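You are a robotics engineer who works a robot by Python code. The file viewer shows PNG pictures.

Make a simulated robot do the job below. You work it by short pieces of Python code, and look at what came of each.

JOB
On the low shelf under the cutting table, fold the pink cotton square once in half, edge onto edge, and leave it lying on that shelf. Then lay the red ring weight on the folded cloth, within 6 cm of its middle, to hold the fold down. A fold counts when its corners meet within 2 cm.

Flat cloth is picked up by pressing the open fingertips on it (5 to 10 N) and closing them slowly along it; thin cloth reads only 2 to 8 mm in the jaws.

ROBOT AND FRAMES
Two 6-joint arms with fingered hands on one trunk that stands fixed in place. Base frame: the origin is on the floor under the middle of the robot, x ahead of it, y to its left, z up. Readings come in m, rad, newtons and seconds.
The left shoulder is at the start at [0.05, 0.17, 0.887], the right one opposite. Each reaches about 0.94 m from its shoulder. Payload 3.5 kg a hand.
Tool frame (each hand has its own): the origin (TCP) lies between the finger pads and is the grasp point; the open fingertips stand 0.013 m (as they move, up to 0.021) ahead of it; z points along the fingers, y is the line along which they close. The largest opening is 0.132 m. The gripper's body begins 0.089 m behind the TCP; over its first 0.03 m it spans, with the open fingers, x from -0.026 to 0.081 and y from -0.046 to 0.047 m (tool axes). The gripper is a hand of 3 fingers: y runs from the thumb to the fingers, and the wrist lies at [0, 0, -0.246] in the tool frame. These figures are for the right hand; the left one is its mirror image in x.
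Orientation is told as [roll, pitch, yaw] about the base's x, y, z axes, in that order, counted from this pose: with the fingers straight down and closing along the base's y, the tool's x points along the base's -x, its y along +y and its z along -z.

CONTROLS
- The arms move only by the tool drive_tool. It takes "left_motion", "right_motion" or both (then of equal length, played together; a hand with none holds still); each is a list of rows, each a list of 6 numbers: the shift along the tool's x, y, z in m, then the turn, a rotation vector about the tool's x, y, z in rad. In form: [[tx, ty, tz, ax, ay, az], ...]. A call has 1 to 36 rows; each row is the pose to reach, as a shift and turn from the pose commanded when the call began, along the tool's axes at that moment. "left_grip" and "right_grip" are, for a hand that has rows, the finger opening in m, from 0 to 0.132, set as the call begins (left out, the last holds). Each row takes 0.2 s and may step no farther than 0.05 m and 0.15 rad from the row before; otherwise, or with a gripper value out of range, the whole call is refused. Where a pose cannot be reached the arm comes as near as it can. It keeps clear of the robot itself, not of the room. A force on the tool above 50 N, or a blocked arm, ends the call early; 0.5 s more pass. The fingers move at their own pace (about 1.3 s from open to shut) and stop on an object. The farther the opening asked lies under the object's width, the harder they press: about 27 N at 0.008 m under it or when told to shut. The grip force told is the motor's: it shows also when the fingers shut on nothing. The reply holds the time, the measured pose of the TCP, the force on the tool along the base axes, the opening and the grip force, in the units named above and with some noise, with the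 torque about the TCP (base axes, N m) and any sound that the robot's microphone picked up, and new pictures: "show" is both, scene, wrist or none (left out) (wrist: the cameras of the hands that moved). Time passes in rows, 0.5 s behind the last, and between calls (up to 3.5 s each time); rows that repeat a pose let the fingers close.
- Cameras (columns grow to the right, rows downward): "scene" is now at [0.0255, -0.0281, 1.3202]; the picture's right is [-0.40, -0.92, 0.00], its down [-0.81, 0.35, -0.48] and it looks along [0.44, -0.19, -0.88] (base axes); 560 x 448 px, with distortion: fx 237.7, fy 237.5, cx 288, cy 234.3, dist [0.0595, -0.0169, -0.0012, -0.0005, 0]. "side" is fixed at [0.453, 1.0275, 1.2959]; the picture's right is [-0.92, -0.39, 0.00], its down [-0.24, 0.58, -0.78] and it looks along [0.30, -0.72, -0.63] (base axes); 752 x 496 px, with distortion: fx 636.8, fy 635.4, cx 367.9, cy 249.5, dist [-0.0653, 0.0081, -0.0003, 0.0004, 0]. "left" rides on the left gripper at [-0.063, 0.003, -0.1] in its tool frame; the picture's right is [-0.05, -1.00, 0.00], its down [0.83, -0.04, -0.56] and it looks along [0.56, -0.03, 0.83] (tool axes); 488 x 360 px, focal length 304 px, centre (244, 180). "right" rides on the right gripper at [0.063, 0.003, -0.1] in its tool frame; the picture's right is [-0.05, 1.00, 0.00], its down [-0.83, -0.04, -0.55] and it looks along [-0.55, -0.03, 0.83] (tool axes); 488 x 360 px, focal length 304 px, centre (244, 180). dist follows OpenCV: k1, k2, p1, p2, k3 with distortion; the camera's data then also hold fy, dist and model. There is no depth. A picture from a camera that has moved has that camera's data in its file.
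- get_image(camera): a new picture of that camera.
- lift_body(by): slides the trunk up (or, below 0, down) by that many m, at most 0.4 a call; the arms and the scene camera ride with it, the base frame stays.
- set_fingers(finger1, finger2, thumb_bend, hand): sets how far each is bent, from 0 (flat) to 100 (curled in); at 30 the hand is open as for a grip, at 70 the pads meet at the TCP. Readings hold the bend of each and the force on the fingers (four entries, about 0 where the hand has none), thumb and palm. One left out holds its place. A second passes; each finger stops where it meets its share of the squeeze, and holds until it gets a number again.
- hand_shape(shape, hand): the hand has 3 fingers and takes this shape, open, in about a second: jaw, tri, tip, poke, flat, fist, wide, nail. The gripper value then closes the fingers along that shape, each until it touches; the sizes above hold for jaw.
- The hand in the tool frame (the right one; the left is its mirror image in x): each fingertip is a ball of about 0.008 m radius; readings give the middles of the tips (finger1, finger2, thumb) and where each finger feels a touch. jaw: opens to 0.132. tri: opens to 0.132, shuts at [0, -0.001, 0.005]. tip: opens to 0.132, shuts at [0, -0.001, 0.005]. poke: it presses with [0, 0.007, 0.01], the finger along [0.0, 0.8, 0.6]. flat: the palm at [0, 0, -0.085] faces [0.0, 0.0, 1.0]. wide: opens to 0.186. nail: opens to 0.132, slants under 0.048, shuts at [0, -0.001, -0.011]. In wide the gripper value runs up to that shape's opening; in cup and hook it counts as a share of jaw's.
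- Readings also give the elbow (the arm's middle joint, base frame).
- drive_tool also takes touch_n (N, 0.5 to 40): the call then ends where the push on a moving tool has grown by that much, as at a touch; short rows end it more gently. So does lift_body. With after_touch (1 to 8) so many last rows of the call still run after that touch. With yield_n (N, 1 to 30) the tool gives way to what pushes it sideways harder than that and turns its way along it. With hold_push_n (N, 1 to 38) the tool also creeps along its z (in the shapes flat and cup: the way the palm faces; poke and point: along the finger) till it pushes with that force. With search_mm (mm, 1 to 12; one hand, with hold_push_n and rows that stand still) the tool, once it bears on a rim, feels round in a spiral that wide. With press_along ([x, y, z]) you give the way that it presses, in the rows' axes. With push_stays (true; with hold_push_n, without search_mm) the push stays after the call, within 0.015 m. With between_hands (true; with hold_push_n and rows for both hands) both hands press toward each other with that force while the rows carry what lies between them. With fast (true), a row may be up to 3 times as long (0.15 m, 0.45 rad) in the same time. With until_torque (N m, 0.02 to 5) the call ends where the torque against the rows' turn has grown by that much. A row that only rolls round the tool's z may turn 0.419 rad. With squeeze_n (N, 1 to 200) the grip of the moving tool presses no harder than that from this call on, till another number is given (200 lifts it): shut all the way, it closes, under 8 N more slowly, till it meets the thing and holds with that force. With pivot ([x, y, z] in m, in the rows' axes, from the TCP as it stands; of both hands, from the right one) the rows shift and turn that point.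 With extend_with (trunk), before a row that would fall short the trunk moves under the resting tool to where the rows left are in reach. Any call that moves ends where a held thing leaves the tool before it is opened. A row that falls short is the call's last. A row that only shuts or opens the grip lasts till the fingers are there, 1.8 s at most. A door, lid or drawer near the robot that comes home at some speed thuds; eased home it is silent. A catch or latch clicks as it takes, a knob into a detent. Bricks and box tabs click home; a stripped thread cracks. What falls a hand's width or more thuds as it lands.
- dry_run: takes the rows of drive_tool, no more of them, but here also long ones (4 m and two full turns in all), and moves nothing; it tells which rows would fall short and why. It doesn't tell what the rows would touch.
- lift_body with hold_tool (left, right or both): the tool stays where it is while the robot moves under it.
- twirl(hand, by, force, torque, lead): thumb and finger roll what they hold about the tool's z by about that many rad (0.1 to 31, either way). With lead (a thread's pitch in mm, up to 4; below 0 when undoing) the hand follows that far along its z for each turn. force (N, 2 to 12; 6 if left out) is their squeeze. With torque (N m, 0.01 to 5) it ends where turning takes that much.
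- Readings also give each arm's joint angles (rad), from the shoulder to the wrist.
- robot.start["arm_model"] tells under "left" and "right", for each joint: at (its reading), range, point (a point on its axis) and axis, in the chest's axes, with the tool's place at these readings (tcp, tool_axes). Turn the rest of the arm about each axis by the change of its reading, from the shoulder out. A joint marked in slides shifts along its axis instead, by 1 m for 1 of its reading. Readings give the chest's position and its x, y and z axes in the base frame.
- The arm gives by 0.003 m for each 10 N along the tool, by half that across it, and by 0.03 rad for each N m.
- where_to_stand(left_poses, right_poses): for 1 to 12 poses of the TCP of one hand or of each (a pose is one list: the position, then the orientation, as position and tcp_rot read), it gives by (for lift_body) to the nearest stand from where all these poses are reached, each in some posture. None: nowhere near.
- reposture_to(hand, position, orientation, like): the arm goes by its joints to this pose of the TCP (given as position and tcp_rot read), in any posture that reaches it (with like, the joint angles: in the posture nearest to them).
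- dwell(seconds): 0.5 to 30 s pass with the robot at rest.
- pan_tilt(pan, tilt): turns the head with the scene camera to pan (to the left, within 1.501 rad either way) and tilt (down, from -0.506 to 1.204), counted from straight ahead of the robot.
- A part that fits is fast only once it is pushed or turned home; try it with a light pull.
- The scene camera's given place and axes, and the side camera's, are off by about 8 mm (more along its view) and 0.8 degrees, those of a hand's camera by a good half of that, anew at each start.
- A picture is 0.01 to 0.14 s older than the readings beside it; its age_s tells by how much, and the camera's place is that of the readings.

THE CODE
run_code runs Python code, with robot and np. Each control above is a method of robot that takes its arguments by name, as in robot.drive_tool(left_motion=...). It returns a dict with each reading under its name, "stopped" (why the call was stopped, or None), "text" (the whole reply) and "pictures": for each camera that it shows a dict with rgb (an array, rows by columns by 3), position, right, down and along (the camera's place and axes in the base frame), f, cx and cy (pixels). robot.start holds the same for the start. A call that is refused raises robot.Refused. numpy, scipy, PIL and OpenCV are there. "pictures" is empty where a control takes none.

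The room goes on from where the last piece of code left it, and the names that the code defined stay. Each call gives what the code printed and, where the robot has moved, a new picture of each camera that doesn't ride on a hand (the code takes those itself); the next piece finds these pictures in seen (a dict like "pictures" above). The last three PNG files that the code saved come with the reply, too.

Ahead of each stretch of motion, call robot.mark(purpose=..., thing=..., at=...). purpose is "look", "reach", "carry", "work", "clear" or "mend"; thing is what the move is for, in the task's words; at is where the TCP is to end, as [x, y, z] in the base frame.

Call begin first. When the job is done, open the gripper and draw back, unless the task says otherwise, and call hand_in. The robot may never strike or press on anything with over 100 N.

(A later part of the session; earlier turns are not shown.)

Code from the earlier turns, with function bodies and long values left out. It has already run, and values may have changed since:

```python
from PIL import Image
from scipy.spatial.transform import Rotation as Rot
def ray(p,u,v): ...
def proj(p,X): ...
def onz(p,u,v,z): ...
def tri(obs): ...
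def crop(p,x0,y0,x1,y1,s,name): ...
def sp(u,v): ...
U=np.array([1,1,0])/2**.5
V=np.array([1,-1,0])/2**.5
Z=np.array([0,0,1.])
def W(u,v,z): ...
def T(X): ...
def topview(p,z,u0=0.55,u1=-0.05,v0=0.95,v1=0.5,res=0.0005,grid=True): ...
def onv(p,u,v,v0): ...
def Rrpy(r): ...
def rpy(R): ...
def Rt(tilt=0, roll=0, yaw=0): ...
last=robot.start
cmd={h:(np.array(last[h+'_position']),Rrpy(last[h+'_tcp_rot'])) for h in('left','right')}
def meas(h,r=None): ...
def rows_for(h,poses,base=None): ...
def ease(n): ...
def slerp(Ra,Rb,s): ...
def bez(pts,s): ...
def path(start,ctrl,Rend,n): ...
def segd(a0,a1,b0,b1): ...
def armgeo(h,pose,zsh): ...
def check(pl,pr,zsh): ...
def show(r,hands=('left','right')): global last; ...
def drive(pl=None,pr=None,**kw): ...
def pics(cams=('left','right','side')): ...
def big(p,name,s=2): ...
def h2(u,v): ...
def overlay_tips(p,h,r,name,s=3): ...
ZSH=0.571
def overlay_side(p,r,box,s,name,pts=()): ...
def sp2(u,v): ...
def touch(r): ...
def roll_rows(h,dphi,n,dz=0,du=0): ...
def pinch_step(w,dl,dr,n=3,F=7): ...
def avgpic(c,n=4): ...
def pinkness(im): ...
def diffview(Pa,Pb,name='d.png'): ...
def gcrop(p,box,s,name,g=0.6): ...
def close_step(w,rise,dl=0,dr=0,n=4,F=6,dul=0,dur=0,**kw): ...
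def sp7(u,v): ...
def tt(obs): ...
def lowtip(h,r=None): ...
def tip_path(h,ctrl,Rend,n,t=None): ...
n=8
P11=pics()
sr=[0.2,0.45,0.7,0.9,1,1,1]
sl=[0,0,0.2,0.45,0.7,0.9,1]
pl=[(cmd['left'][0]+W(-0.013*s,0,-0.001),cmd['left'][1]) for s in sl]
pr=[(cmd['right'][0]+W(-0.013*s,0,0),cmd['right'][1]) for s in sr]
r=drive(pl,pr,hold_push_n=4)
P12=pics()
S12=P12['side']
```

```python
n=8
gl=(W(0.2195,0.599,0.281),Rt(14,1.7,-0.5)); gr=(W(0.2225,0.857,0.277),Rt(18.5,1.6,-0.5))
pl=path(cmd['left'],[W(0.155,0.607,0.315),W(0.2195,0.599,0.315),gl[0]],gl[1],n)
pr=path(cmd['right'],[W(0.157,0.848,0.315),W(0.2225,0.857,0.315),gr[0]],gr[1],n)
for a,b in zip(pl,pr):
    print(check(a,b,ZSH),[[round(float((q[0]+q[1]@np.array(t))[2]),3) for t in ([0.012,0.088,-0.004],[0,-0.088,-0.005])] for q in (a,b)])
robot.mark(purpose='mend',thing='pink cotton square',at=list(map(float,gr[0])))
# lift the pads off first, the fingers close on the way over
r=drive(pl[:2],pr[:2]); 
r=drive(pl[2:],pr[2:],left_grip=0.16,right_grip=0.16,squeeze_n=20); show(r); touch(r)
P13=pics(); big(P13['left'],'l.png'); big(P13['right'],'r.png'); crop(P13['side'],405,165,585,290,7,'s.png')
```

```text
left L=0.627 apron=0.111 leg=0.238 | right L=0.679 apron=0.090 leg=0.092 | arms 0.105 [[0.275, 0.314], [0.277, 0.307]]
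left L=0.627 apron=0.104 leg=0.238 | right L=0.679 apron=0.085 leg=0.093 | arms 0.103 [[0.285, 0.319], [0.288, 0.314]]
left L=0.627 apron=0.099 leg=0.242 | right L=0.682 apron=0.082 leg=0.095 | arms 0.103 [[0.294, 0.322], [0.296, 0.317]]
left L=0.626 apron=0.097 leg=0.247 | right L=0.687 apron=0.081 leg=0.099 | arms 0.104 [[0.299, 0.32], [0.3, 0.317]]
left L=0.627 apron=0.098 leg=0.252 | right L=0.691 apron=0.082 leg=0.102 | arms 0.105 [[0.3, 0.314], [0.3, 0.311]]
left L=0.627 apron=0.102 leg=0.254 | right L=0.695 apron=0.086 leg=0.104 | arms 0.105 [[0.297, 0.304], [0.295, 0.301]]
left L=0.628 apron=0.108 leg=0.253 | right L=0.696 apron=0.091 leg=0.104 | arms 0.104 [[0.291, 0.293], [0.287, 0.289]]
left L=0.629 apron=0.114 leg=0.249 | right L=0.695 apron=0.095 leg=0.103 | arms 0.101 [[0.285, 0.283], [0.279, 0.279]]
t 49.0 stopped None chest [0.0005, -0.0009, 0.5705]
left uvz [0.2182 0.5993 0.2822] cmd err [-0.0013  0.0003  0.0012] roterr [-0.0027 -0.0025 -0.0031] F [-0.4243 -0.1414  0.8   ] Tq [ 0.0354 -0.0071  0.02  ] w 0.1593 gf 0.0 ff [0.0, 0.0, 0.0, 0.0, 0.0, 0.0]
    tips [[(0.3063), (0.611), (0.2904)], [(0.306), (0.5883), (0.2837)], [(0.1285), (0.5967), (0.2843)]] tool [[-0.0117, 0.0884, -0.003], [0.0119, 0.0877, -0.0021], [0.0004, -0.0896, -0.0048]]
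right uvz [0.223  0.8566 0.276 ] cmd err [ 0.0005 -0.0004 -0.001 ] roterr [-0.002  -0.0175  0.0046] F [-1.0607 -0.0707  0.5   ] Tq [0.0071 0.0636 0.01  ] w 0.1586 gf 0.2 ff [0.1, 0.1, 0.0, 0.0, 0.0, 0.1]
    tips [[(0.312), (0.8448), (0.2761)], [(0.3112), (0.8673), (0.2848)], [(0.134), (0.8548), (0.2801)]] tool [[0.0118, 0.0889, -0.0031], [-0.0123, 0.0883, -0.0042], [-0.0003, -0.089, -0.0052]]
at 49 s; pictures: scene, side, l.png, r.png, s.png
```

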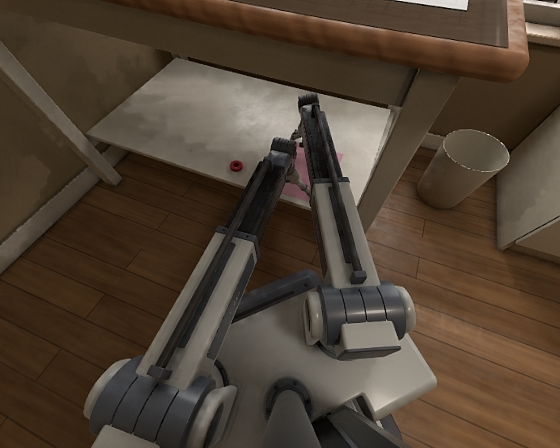

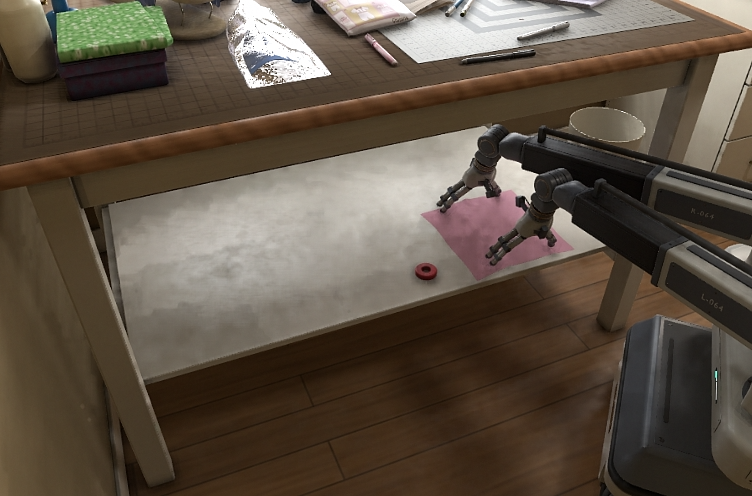

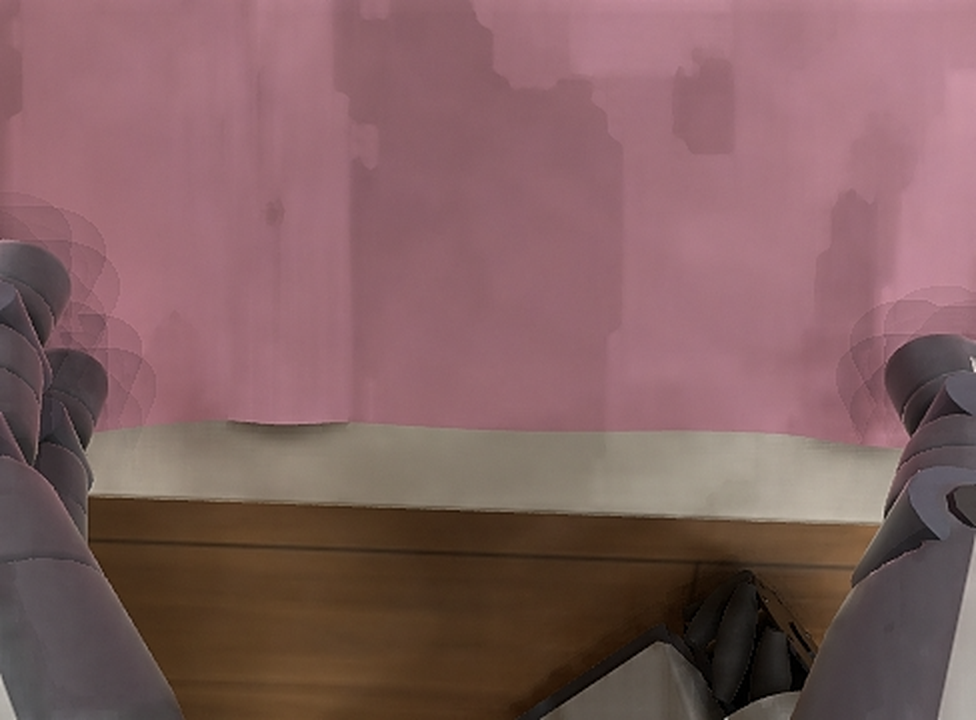

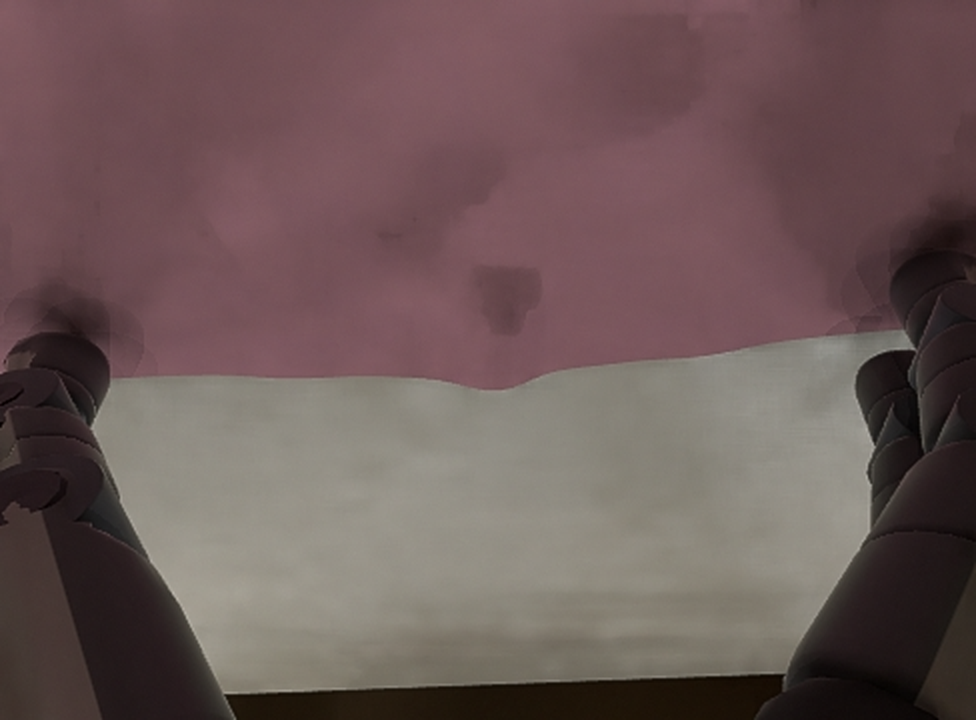

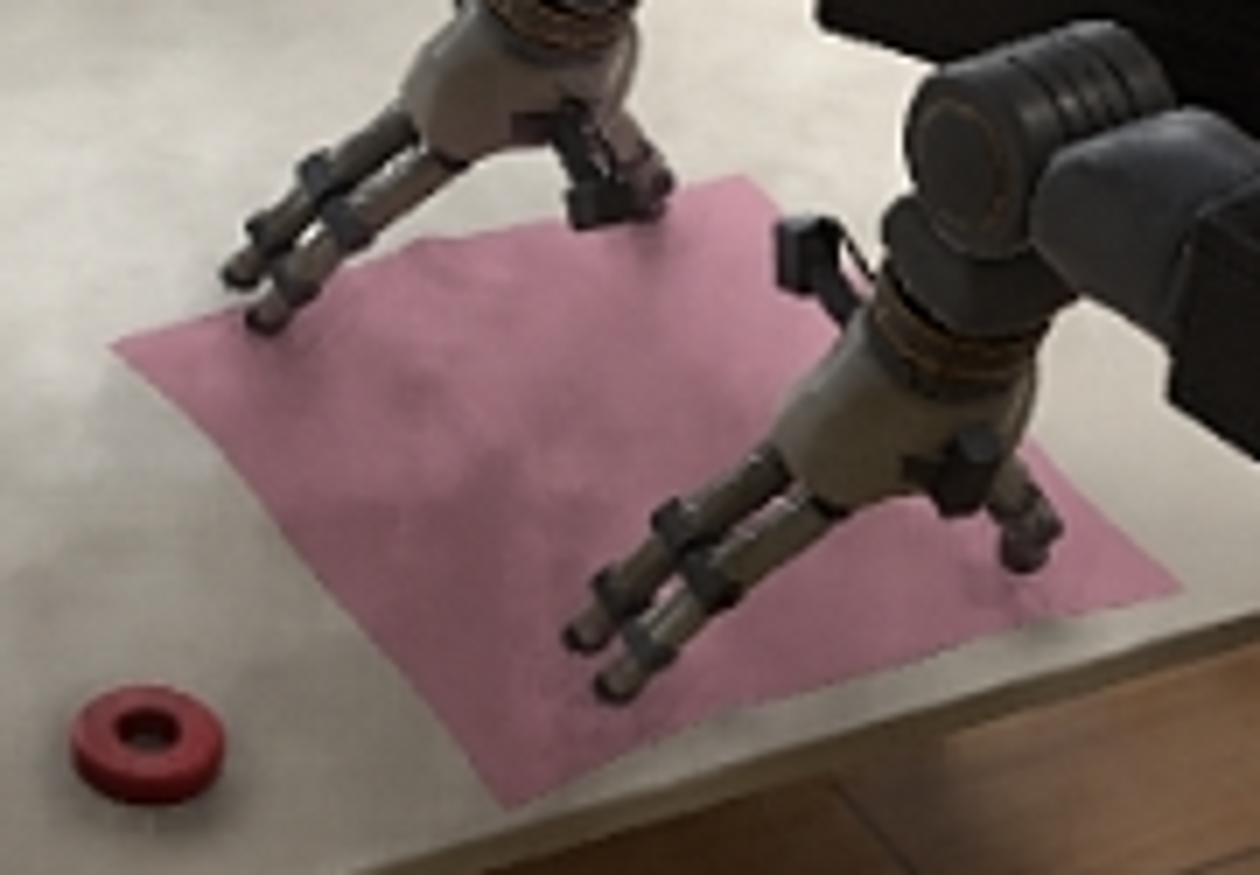

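```python
def hstep(h,w=None,rise=0,dphi=0,du=0,n=4,F=6,dv=0,**kw):
    zt=cmd[h][1][:,2]
    rows=[(p+(V*dv-zt*rise)*min(1,(i+1)/max(1,n-2)),R) for i,(p,R) in enumerate(roll_rows(h,dphi,n,du=du))]
    if w is not None: kw[h+'_grip']=w
    if F: kw['hold_push_n']=F
    r=drive(rows if h=='left' else None,rows if h=='right' else None,**kw)
    cmd[h]=meas(h,r); show(r,(h,)); touch(r); print(r[h+'_tcp_rot']); return r
robot.mark(purpose='work',thing='pink cotton square',at=list(map(float,W(0.2225,0.857,0.281))))
cmd['right']=meas('right')
r=hstep('right',rise=-0.003,dphi=0.022,n=4)
r=hstep('right',w=0.14,rise=0.004,n=4)
P14=pics(); big(P14['left'],'l.png'); big(P14['right'],'r.png'); crop(P14['side'],405,165,585,290,7,'s.png')
```

```text
t 50.2 stopped None chest [0.0003, -0.0007, 0.5705]
right uvz [0.2216 0.8591 0.2727] cmd err [0. 0. 0.] roterr [0. 0. 0.] F [-0.2121 -0.2121  5.4   ] Tq [ 0.0495 -0.2475 -0.04  ] w 0.1611 gf 0.1 ff [0.1, 0.0, 0.1, 0.1, 0.5, 0.1]
    tips [[(0.3106), (0.8472), (0.2747)], [(0.3096), (0.8699), (0.2828)], [(0.1304), (0.8572), (0.2757)]] tool [[0.0118, 0.089, -0.0037], [-0.0123, 0.0883, -0.0042], [-0.0003, -0.0911, -0.0055]]
right_touch: [-, -, [0.0023, -0.091, 0.0019]]
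[0.027, -0.323, -0.799]
t 51.5 stopped None chest [-0.0002, -0.0005, 0.5707]
right uvz [0.2206 0.8564 0.2838] cmd err [0. 0. 0.] roterr [0. 0. 0.] F [-4.1012 -0.1414 17.9   ] Tq [ 0.099  -0.3111  0.06  ] w 0.1294 gf 6.1 ff [3.2, 0.1, 0.0, 0.0, 7.2, 0.1]
    tips [[(0.2925), (0.8474), (0.2753)], [(0.2833), (0.8702), (0.2797)], [(0.1494), (0.8576), (0.277)]] tool [[0.0122, 0.0717, 0.0063], [-0.011, 0.0627, 0.0093], [0.0003, -0.0713, 0.0057]]
right_touch: [[0.016, 0.0779, 0.012], -, [0.0051, -0.0783, 0.0124]]
[0.02, -0.327, -0.798]
at 52 s; pictures: scene, side, l.png, r.png, s.png
```

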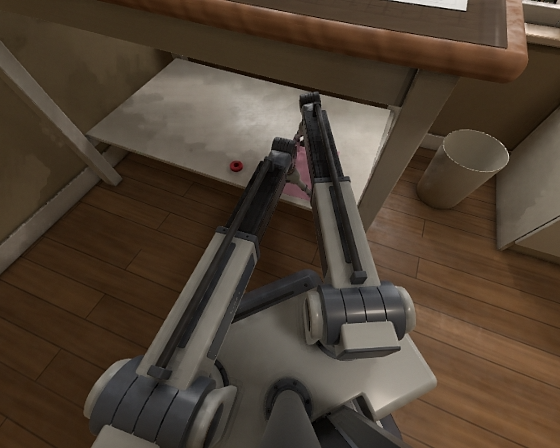

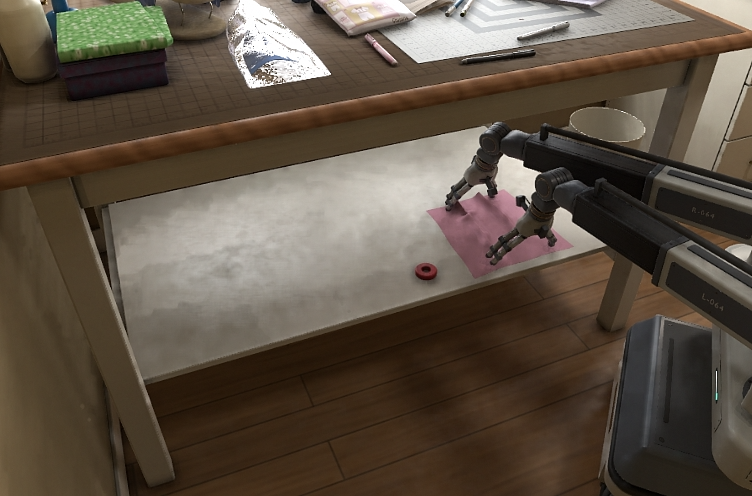

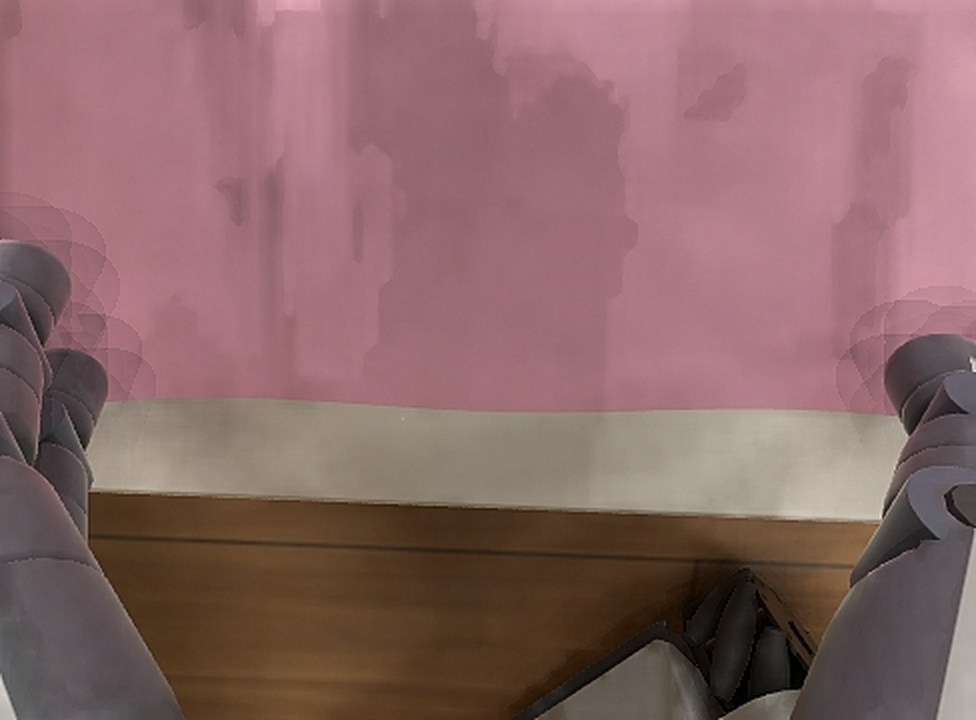

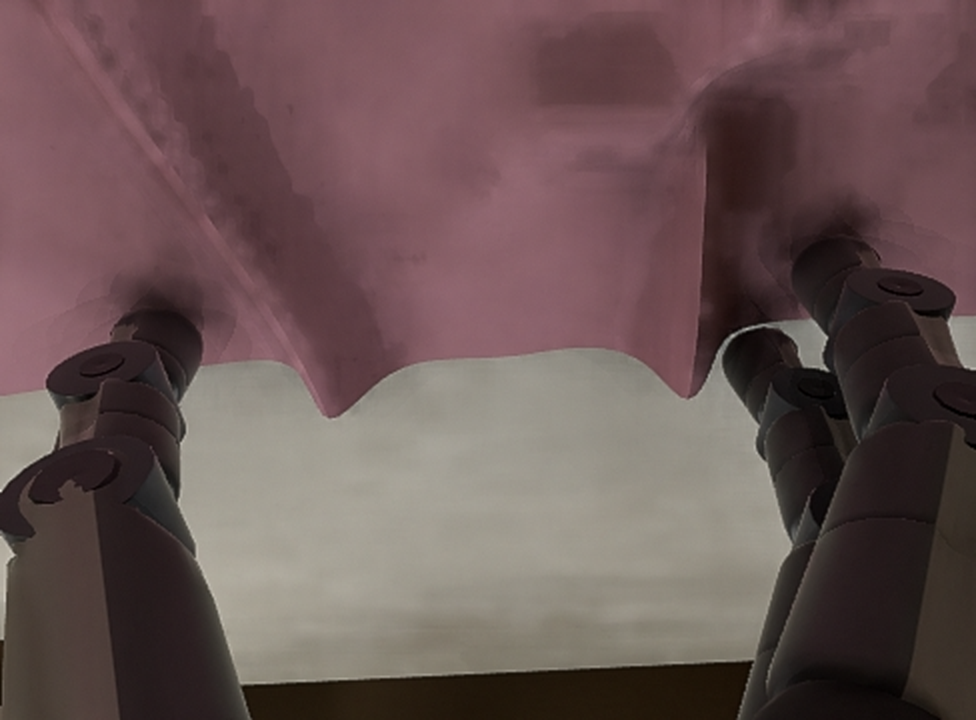

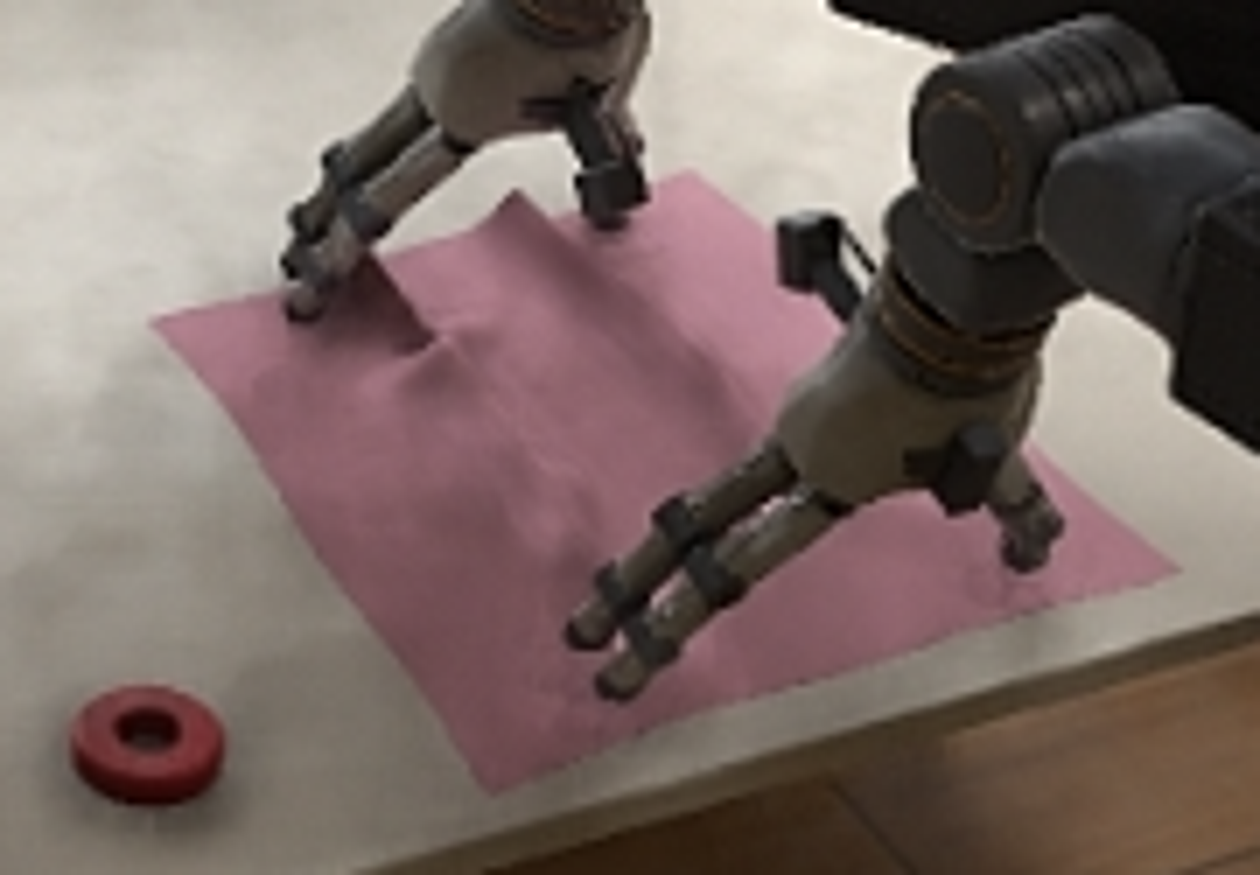

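```python
S14=P14['side']; R14=P14['right']
print('far right crest',tt([(R14,*h2(333,418)),(S14,*sp7(517,187))]))
print('left crest kink',tt([(R14,*h2(706,140)),(S14,*sp7(436,340))]))
for z in (0.283,0.287,0.291):
    print(z,'L',T(onz(R14,*h2(688,399),z)),T(onz(R14,*h2(700,250),z)),'R',T(onz(R14,*h2(333,418),z)),T(onz(R14,*h2(250,270),z)))
print('feet',[T(onz(R14,*h2(*q),0.2695))[:2] for q in ((275,361),(400,365),(620,351),(740,335))])
for n_,uv in dict(NL=(493,796),FL=(147,321),FR=(692,168),NR=(1184,571)).items(): print(n_,T(onz(S14,*sp7(*uv),0.270)))
Image.fromarray(np.clip(topview(R14,0.287,0.32,0.12,0.90,0.76,res=0.0002)*1.6,0,255).astype(np.uint8)).save('t.png')
```

```text
far right crest (array([0.1931, 0.8552, 0.3018]), array([0.0019, 0.0019]))
left crest kink (array([0.2539, 0.8133, 0.2776]), array([0.0049, 0.0049]))
0.283 L [0.2657 0.8817 0.283 ] [0.2583 0.8361 0.283 ] R [0.1848 0.8808 0.283 ] [0.1828 0.8341 0.283 ]
0.287 L [0.2635 0.8755 0.287 ] [0.2565 0.8324 0.287 ] R [0.1868 0.8746 0.287 ] [0.185  0.8304 0.287 ]
0.291 L [0.2612 0.8693 0.291 ] [0.2547 0.8286 0.291 ] R [0.1889 0.8685 0.291 ] [0.1872 0.8268 0.291 ]
feet [array([0.1707, 0.8755]), array([0.1996, 0.88  ]), array([0.2523, 0.8798]), array([0.2799, 0.8765])]
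NL [0.3645 0.5681 0.27  ]
FL [0.3489 0.8703 0.27  ]
FR [0.0885 0.8833 0.27  ]
NR [0.0628 0.5801 0.27  ]
at 52 s; pictures: t.png
```

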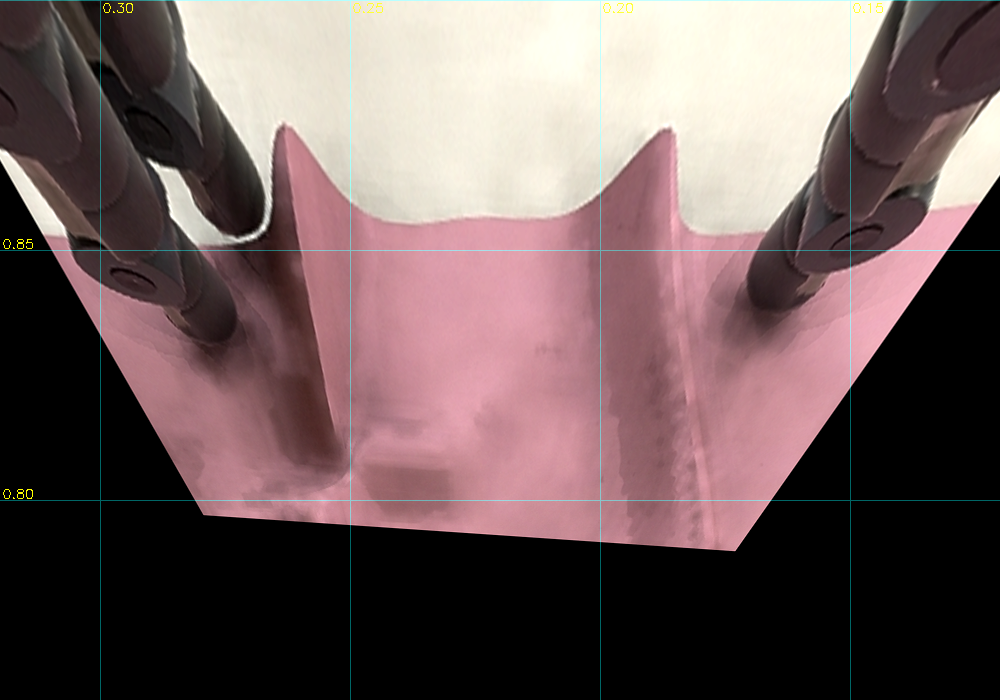

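```python
robot.mark(purpose='mend',thing='pink cotton square',at=list(map(float,W(0.2205,0.848,0.306))))
cmd['right']=(meas('right')[0]-0.004*Z,meas('right')[1])   # the arm is sprung up by the push
g=(W(0.2205,0.848,0.307),Rt(16,2.7,-1))
pr=path(cmd['right'],[W(0.2205,0.855,0.33),W(0.2205,0.849,0.325),g[0]],g[1],7)
print(check(cmd['left'],g,ZSH),[round(float(p[0][2]),3) for p in pr])
r=drive(None,pr[:3]); show(r,('right',))
r=drive(None,pr[3:],right_grip=0.058); show(r,('right',))
P15=pics(); big(P15['right'],'r.png'); crop(P15['side'],405,165,585,290,7,'s.png')
Image.fromarray(np.clip(topview(P15['right'],0.288,0.32,0.12,0.90,0.76,res=0.0002)*1.6,0,255).astype(np.uint8)).save('t.png')
```

```text
left L=0.629 apron=0.114 leg=0.249 | right L=0.691 apron=0.079 leg=0.100 | arms 0.110 [0.293, 0.307, 0.317, 0.32, 0.317, 0.312, 0.307]
t 52.6 stopped stopped in row 3 (right hand): the held thing left the tool; the commanded pose is now the measured one chest [0.0005, -0.0008, 0.5705]
right uvz [0.2226 0.8566 0.2967] cmd err [0. 0. 0.] roterr [0. 0. 0.] F [-0.7071  0.7071  0.4   ] Tq [0.0354 0.0071 0.    ] w 0.1351 gf 0.0 ff [0.0, 0.0, 0.0, 0.0, 0.0, 0.0]
    tips [[(0.3009), (0.847), (0.2935)], [(0.2991), (0.8698), (0.3006)], [(0.1435), (0.8565), (0.2919)]] tool [[0.0118, 0.078, 0.0029], [-0.0121, 0.0767, 0.0031], [-0.0001, -0.0792, 0.0017]]
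t 53.9 stopped None chest [0.0005, -0.0009, 0.5705]
right uvz [0.2213 0.8482 0.308 ] cmd err [0.0008 0.0002 0.001 ] roterr [-0.0031 -0.0001 -0.0006] F [ 0.9192 -0.3536  0.    ] Tq [0.0141 0.     0.03  ] w 0.0766 gf 0.0 ff [0.0, 0.0, 0.1, 0.1, 0.0, 0.0]
    tips [[(0.2628), (0.8392), (0.3015)], [(0.2614), (0.8619), (0.3078)], [(0.1705), (0.8484), (0.3012)]] tool [[0.0118, 0.041, 0.0054], [-0.0118, 0.0403, 0.0056], [0.0002, -0.0511, 0.0045]]
at 54 s; pictures: scene, side, r.png, s.png, t.png
```

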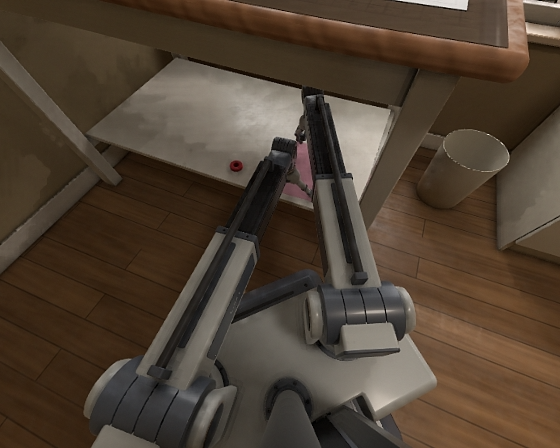

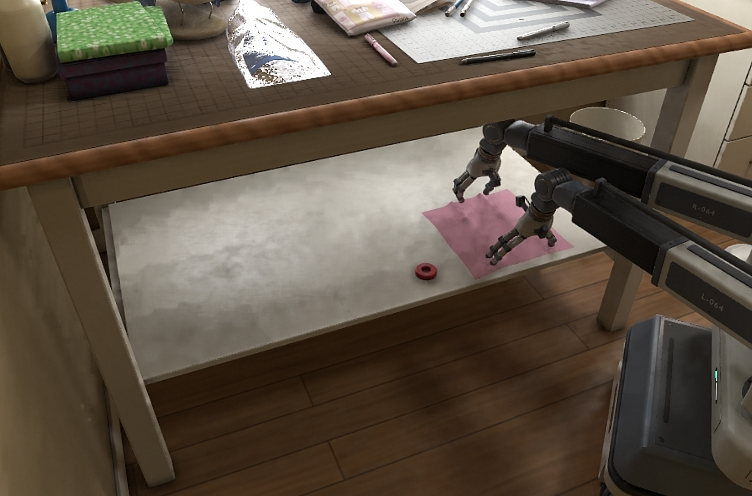

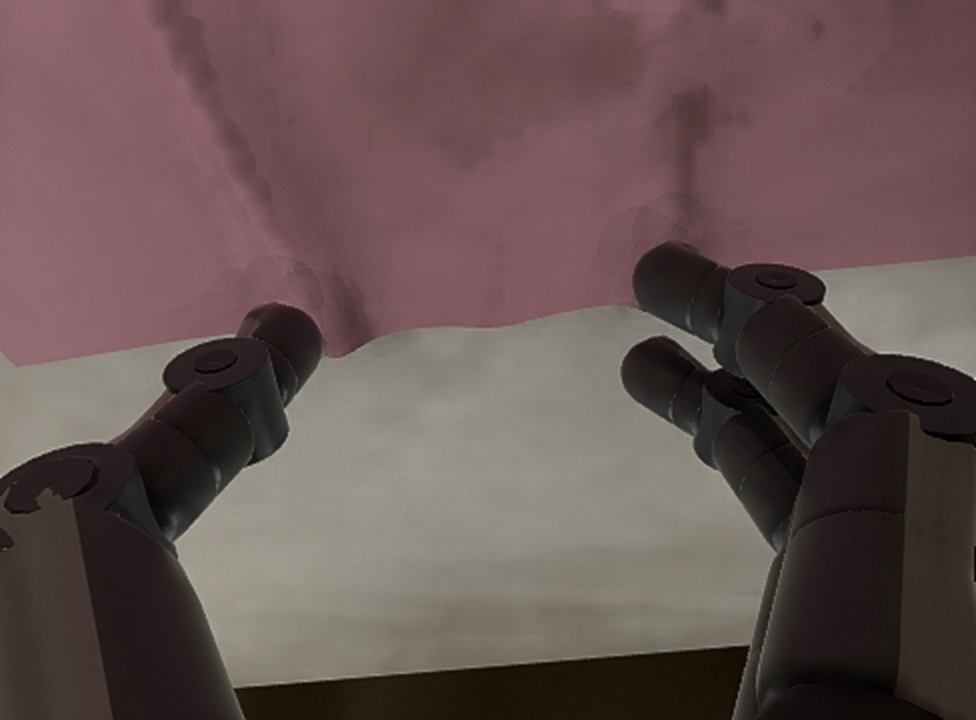

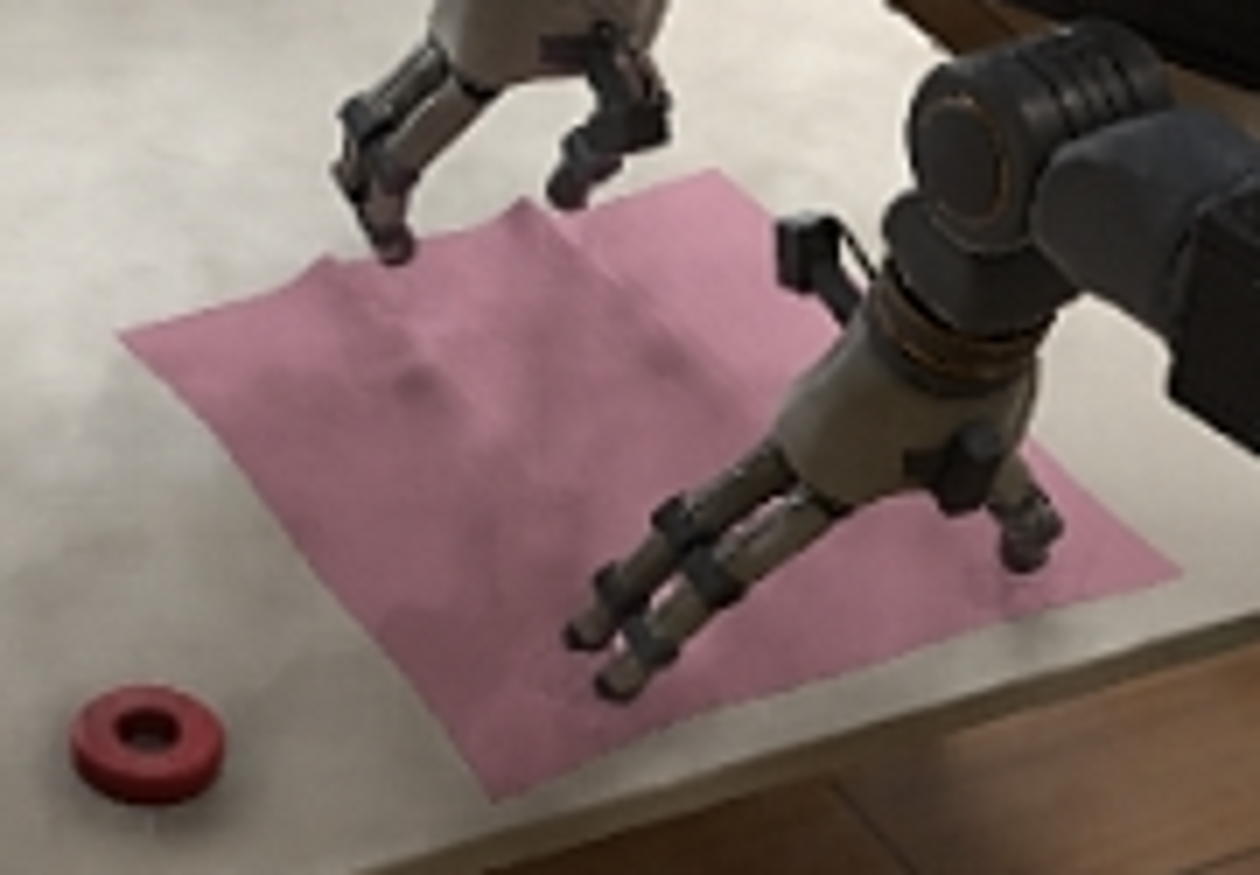

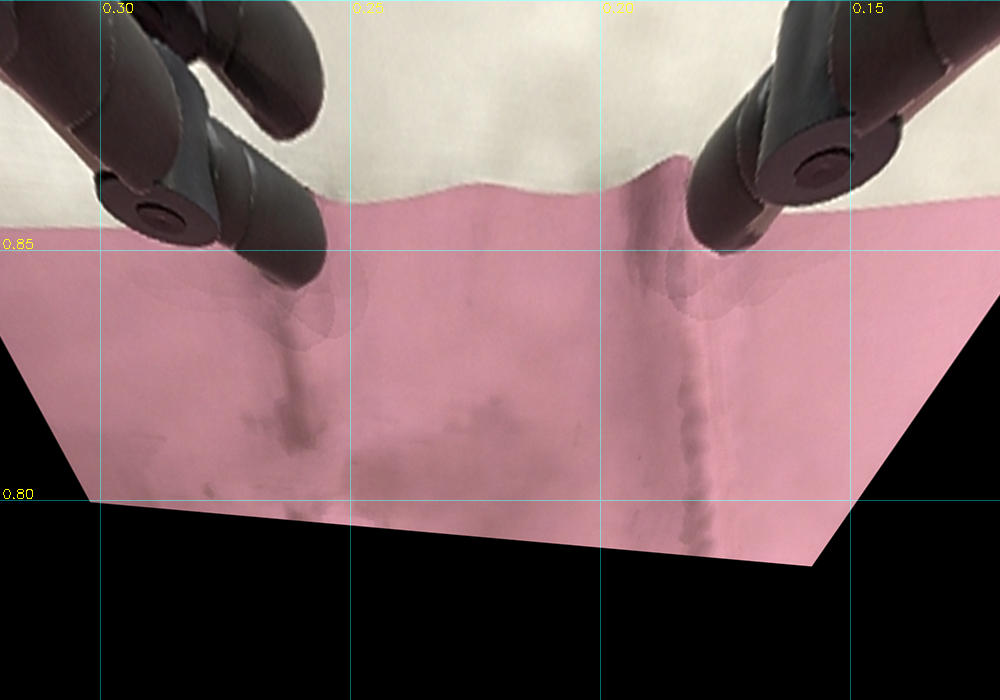

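```python
def Re(theta,beta,flip=False):
    # closing axis in the v-z plane; theta: fingers lean to +v ; beta: wrist moves to +u ; flip: thumb on top
    th,b=np.radians(theta),np.radians(beta)
    y=np.cos(th)*V+np.sin(th)*Z; z0=np.sin(th)*V-np.cos(th)*Z; z=np.cos(b)*z0-np.sin(b)*U
    if flip: y=-y
    return np.c_[np.cross(y,z),y,z]
AM=robot.start['arm_model']
def fk(h,q):
    m=AM[h]; p=np.array(m['tcp']); R=np.array(m['tool_axes']).T
    for i in range(6,-1,-1):
        d=q[i]-m['at'][i]; a=np.array(m['axis'][i]); o=np.array(m['point'][i])
        if np.linalg.norm(a)<0.5: continue
        if m['slides'][i]: p=p+a*d
        else:
            Q=Rot.from_rotvec(a*d).as_matrix(); p=o+Q@(p-o); R=Q@R
    return p+np.array([0.0005,-0.0008,0.5705]),R
from scipy.optimize import least_squares
def ik(h,pose,q0):
    idx=[0,1,3,4,5,6]
    def f(x):
        q=np.zeros(7); q[idx]=x; p,R=fk(h,q); return np.r_[p-pose[0],0.2*Rot.from_matrix(R@pose[1].T).as_rotvec()]
    s=least_squares(f,np.array(q0)[idx]); q=np.zeros(7); q[idx]=s.x; return q
print(T(fk('right',last['right_joint angles'])[0]),T(last['right_position']))
for nm,pl_,pr_ in [('grasp',(W(0.335,0.535,0.268),Re(50,5)),(W(0.10,0.535,0.268),Re(50,37))),
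                   ('pre',(W(0.335,0.495,0.268),Re(50,5)),(W(0.10,0.495,0.268),Re(50,37))),
                   ('back',(W(0.335,0.50,0.36),Re(20,5)),(W(0.10,0.50,0.36),Re(10,37))),
                   ('mid',(W(0.335,0.62,0.37),Re(15,5)),(W(0.10,0.62,0.37),Re(0,37))),
                   ('end',(W(0.335,0.725,0.30),Re(38,5)),(W(0.10,0.725,0.30),Re(0,37)))]:
    print(nm,check(pl_,pr_,ZSH)); print('   ',ik('left',pl_,last['left_joint angles']),ik('right',pr_,last['right_joint angles']))
```

```text
[0.2217 0.8463 0.3088] [0.2213 0.8482 0.308 ]
grasp left L=0.498 apron=0.271 leg=0.417 | right L=0.441 apron=0.245 leg=0.242 | arms 0.104
    [-0.3485  1.2738  0.      0.0781  0.7617 -0.6215 -0.9611] [-0.1851  1.1581  0.      0.0213 -1.0094 -1.5033  1.5448]
pre left L=0.464 apron=0.297 leg=0.433 | right L=0.422 apron=0.264 leg=0.260 | arms 0.104
    [-0.3101  1.2512  0.      0.0438  0.8079 -0.6314 -1.0326] [-0.2714  1.138   0.      0.002  -0.9764 -1.5582  1.6046]
back left L=0.540 apron=0.124 leg=0.394 | right L=0.455 apron=0.115 leg=0.207 | arms 0.109
    [-0.4028  1.606   0.      0.1201  0.2166 -1.3184 -0.4217] [-0.0365  1.5317  0.      0.0358 -0.5688 -1.8922  0.7966]
mid left L=0.673 apron=0.044 leg=0.358 | right L=0.571 apron=0.067 leg=0.154 | arms 0.115
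    [-0.4809  1.6233  0.      0.253   0.1636 -1.4017 -0.3255] [ 0.1623  1.5622  0.      0.1517 -0.5475 -1.9228  0.5254]
end left L=0.693 apron=0.130 leg=0.354 | right L=0.664 apron=0.106 leg=0.127 | arms 0.156
    [-0.4885  1.4576  0.      0.2731  0.3514 -0.8691 -0.4736] [ 0.2553  1.4576  0.      0.244  -0.5602 -1.7851  0.5004]
at 54 s; pictures: none, as the robot has not moved
```

```python
robot.mark(purpose='mend',thing='pink cotton square',at=list(map(float,W(0.223,0.848,0.283))))
cmd['left']=meas('left',r)
n=7
gl=(W(0.219,0.631,0.2775),Rt(21,2.0,-0.5)); gr=(W(0.223,0.847,0.2865),Rt(16,1.5,-1))
pl=path(cmd['left'],[W(0.219,0.61,0.30),W(0.219,0.631,0.295),gl[0]],gl[1],n)
pr=path(cmd['right'],[W(0.222,0.848,0.308),W(0.223,0.847,0.305),gr[0]],gr[1],n)
print(check(gl,gr,ZSH))
r=drive(pl,pr,right_grip=0.12); show(r)
if not r['stopped']:
    r=drive(roll_rows('left',0,4,dz=-0.002),roll_rows('right',0,4,dz=-0.002),hold_push_n=7)
    for h in('left','right'): cmd[h]=meas(h,r)
    show(r); touch(r)
```

```text
left L=0.633 apron=0.122 leg=0.248 | right L=0.695 apron=0.089 leg=0.103 | arms 0.102
t 56.2 stopped None chest [0.0005, -0.0009, 0.5705]
left uvz [0.2179 0.6305 0.2772] cmd err [-0.0011 -0.0005 -0.0003] roterr [-0.0007 -0.0013  0.002 ] F [ 0.0707 -0.3536 -1.    ] Tq [ 0.0212  0.0071 -0.01  ] w 0.1591 gf 0.1 ff [0.1, 0.0, 0.1, 0.0, 0.1, 0.0]
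    tips [[(0.3059), (0.641), (0.2872)], [(0.3057), (0.6193), (0.2778)], [(0.1282), (0.6278), (0.2785)]] tool [[-0.0117, 0.0884, -0.003], [0.0119, 0.0877, -0.0021], [0.0004, -0.0896, -0.0048]]
right uvz [0.2235 0.847  0.2874] cmd err [0.0005 0.     0.0009] roterr [-0.0079  0.0025  0.0001] F [-0.5657  0.2828  0.1   ] Tq [0.     0.0141 0.05  ] w 0.1194 gf 0.0 ff [0.1, 0.1, 0.1, 0.1, 0.0, 0.0]
    tips [[(0.2925), (0.8383), (0.2809)], [(0.2911), (0.8609), (0.2877)], [(0.1537), (0.8474), (0.2821)]] tool [[0.0119, 0.0686, 0.0053], [-0.0117, 0.0678, 0.0052], [-0.0006, -0.0699, 0.0036]]
t 57.3 stopped None chest [0.0, -0.0005, 0.5707]
left uvz [0.2179 0.6329 0.2747] cmd err [0. 0. 0.] roterr [0. 0. 0.] F [-1.0607 -0.2121  5.7   ] Tq [ 0.0495 -0.1909 -0.01  ] w 0.1616 gf 0.1 ff [0.0, 0.2, 0.0, 0.0, 0.0, 0.0]
    tips [[(0.306), (0.6433), (0.2842)], [(0.306), (0.6208), (0.2768)], [(0.1269), (0.63), (0.2785)]] tool [[-0.0117, 0.0884, -0.003], [0.0119, 0.088, -0.0042], [-0.0002, -0.0909, -0.0067]]
right uvz [0.2228 0.8496 0.2843] cmd err [0. 0. 0.] roterr [0. 0. 0.] F [ 0.5657 -1.8385  7.2   ] Tq [ 0.0778 -0.1768 -0.04  ] w 0.1194 gf 0.1 ff [1.5, 0.0, 0.0, 0.1, 4.1, 0.0]
    tips [[(0.2918), (0.8411), (0.2774)], [(0.2904), (0.8636), (0.2841)], [(0.1536), (0.8494), (0.2792)]] tool [[0.0119, 0.0686, 0.0053], [-0.0117, 0.0678, 0.0052], [-0.0001, -0.0693, 0.0038]]
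right_touch: [[0.0164, 0.0733, 0.0118], -, [0.005, -0.0764, 0.0121]]
at 57 s; pictures: scene, side
```

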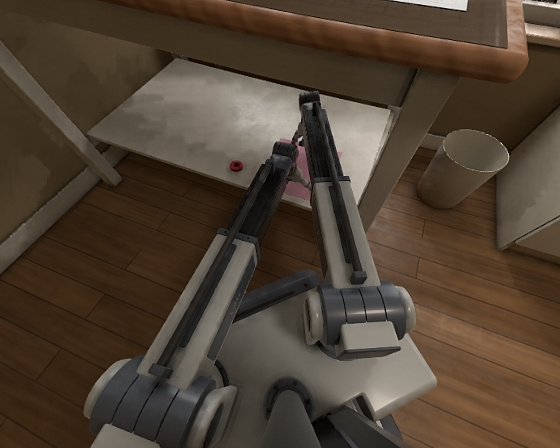

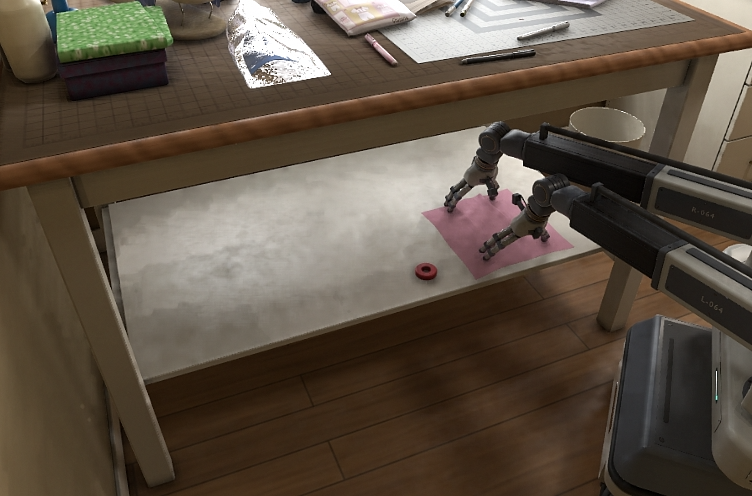

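```python
robot.mark(purpose='mend',thing='pink cotton square',at=list(map(float,W(0.223,0.85,0.278))))
r=hstep('right',w=0.135,rise=-0.003,n=3,F=7)
r=hstep('right',w=0.147,rise=-0.003,n=3,F=6)
P16=pics(); big(P16['right'],'r.png'); crop(P16['side'],405,165,585,290,7,'s.png'); Image.fromarray(topview(P16['side'],0.270)).save('ts.png')
```

```text
t 58.4 stopped None chest [0.0001, -0.0006, 0.5705]
right uvz [0.2228 0.8499 0.2817] cmd err [0. 0. 0.] roterr [0. 0. 0.] F [-1.2021  0.0707  7.8   ] Tq [-0.0071 -0.1626 -0.01  ] w 0.1336 gf 0.1 ff [0.1, 0.1, 0.1, 0.1, 0.5, 0.1]
    tips [[(0.3006), (0.8408), (0.2767)], [(0.2981), (0.8638), (0.2837)], [(0.1449), (0.8492), (0.2769)]] tool [[0.012, 0.0775, 0.0038], [-0.0121, 0.0756, 0.0036], [0.0001, -0.078, 0.0028]]
right_touch: [-, -, [0.0028, -0.0773, 0.0118]]
[0.028, -0.288, -0.811]
t 59.5 stopped None chest [0.0002, -0.0006, 0.5706]
right uvz [0.2228 0.8479 0.2789] cmd err [0. 0. 0.] roterr [0. 0. 0.] F [0.8485 0.5657 4.5   ] Tq [ 0.0212 -0.2192 -0.04  ] w 0.1501 gf 11.8 ff [0.0, 0.0, 0.0, 0.0, 1.5, 0.0]
    tips [[(0.3054), (0.8378), (0.277)], [(0.3023), (0.8609), (0.2827)], [(0.1423), (0.8463), (0.2771)]] tool [[0.0122, 0.0823, 0.0002], [-0.0117, 0.0798, 0.0013], [0.0001, -0.0805, 0.0001]]
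right_touch: [-, -, [0.0053, -0.0869, 0.0064]]
[0.022, -0.288, -0.81]
at 60 s; pictures: scene, side, r.png, s.png, ts.png
```

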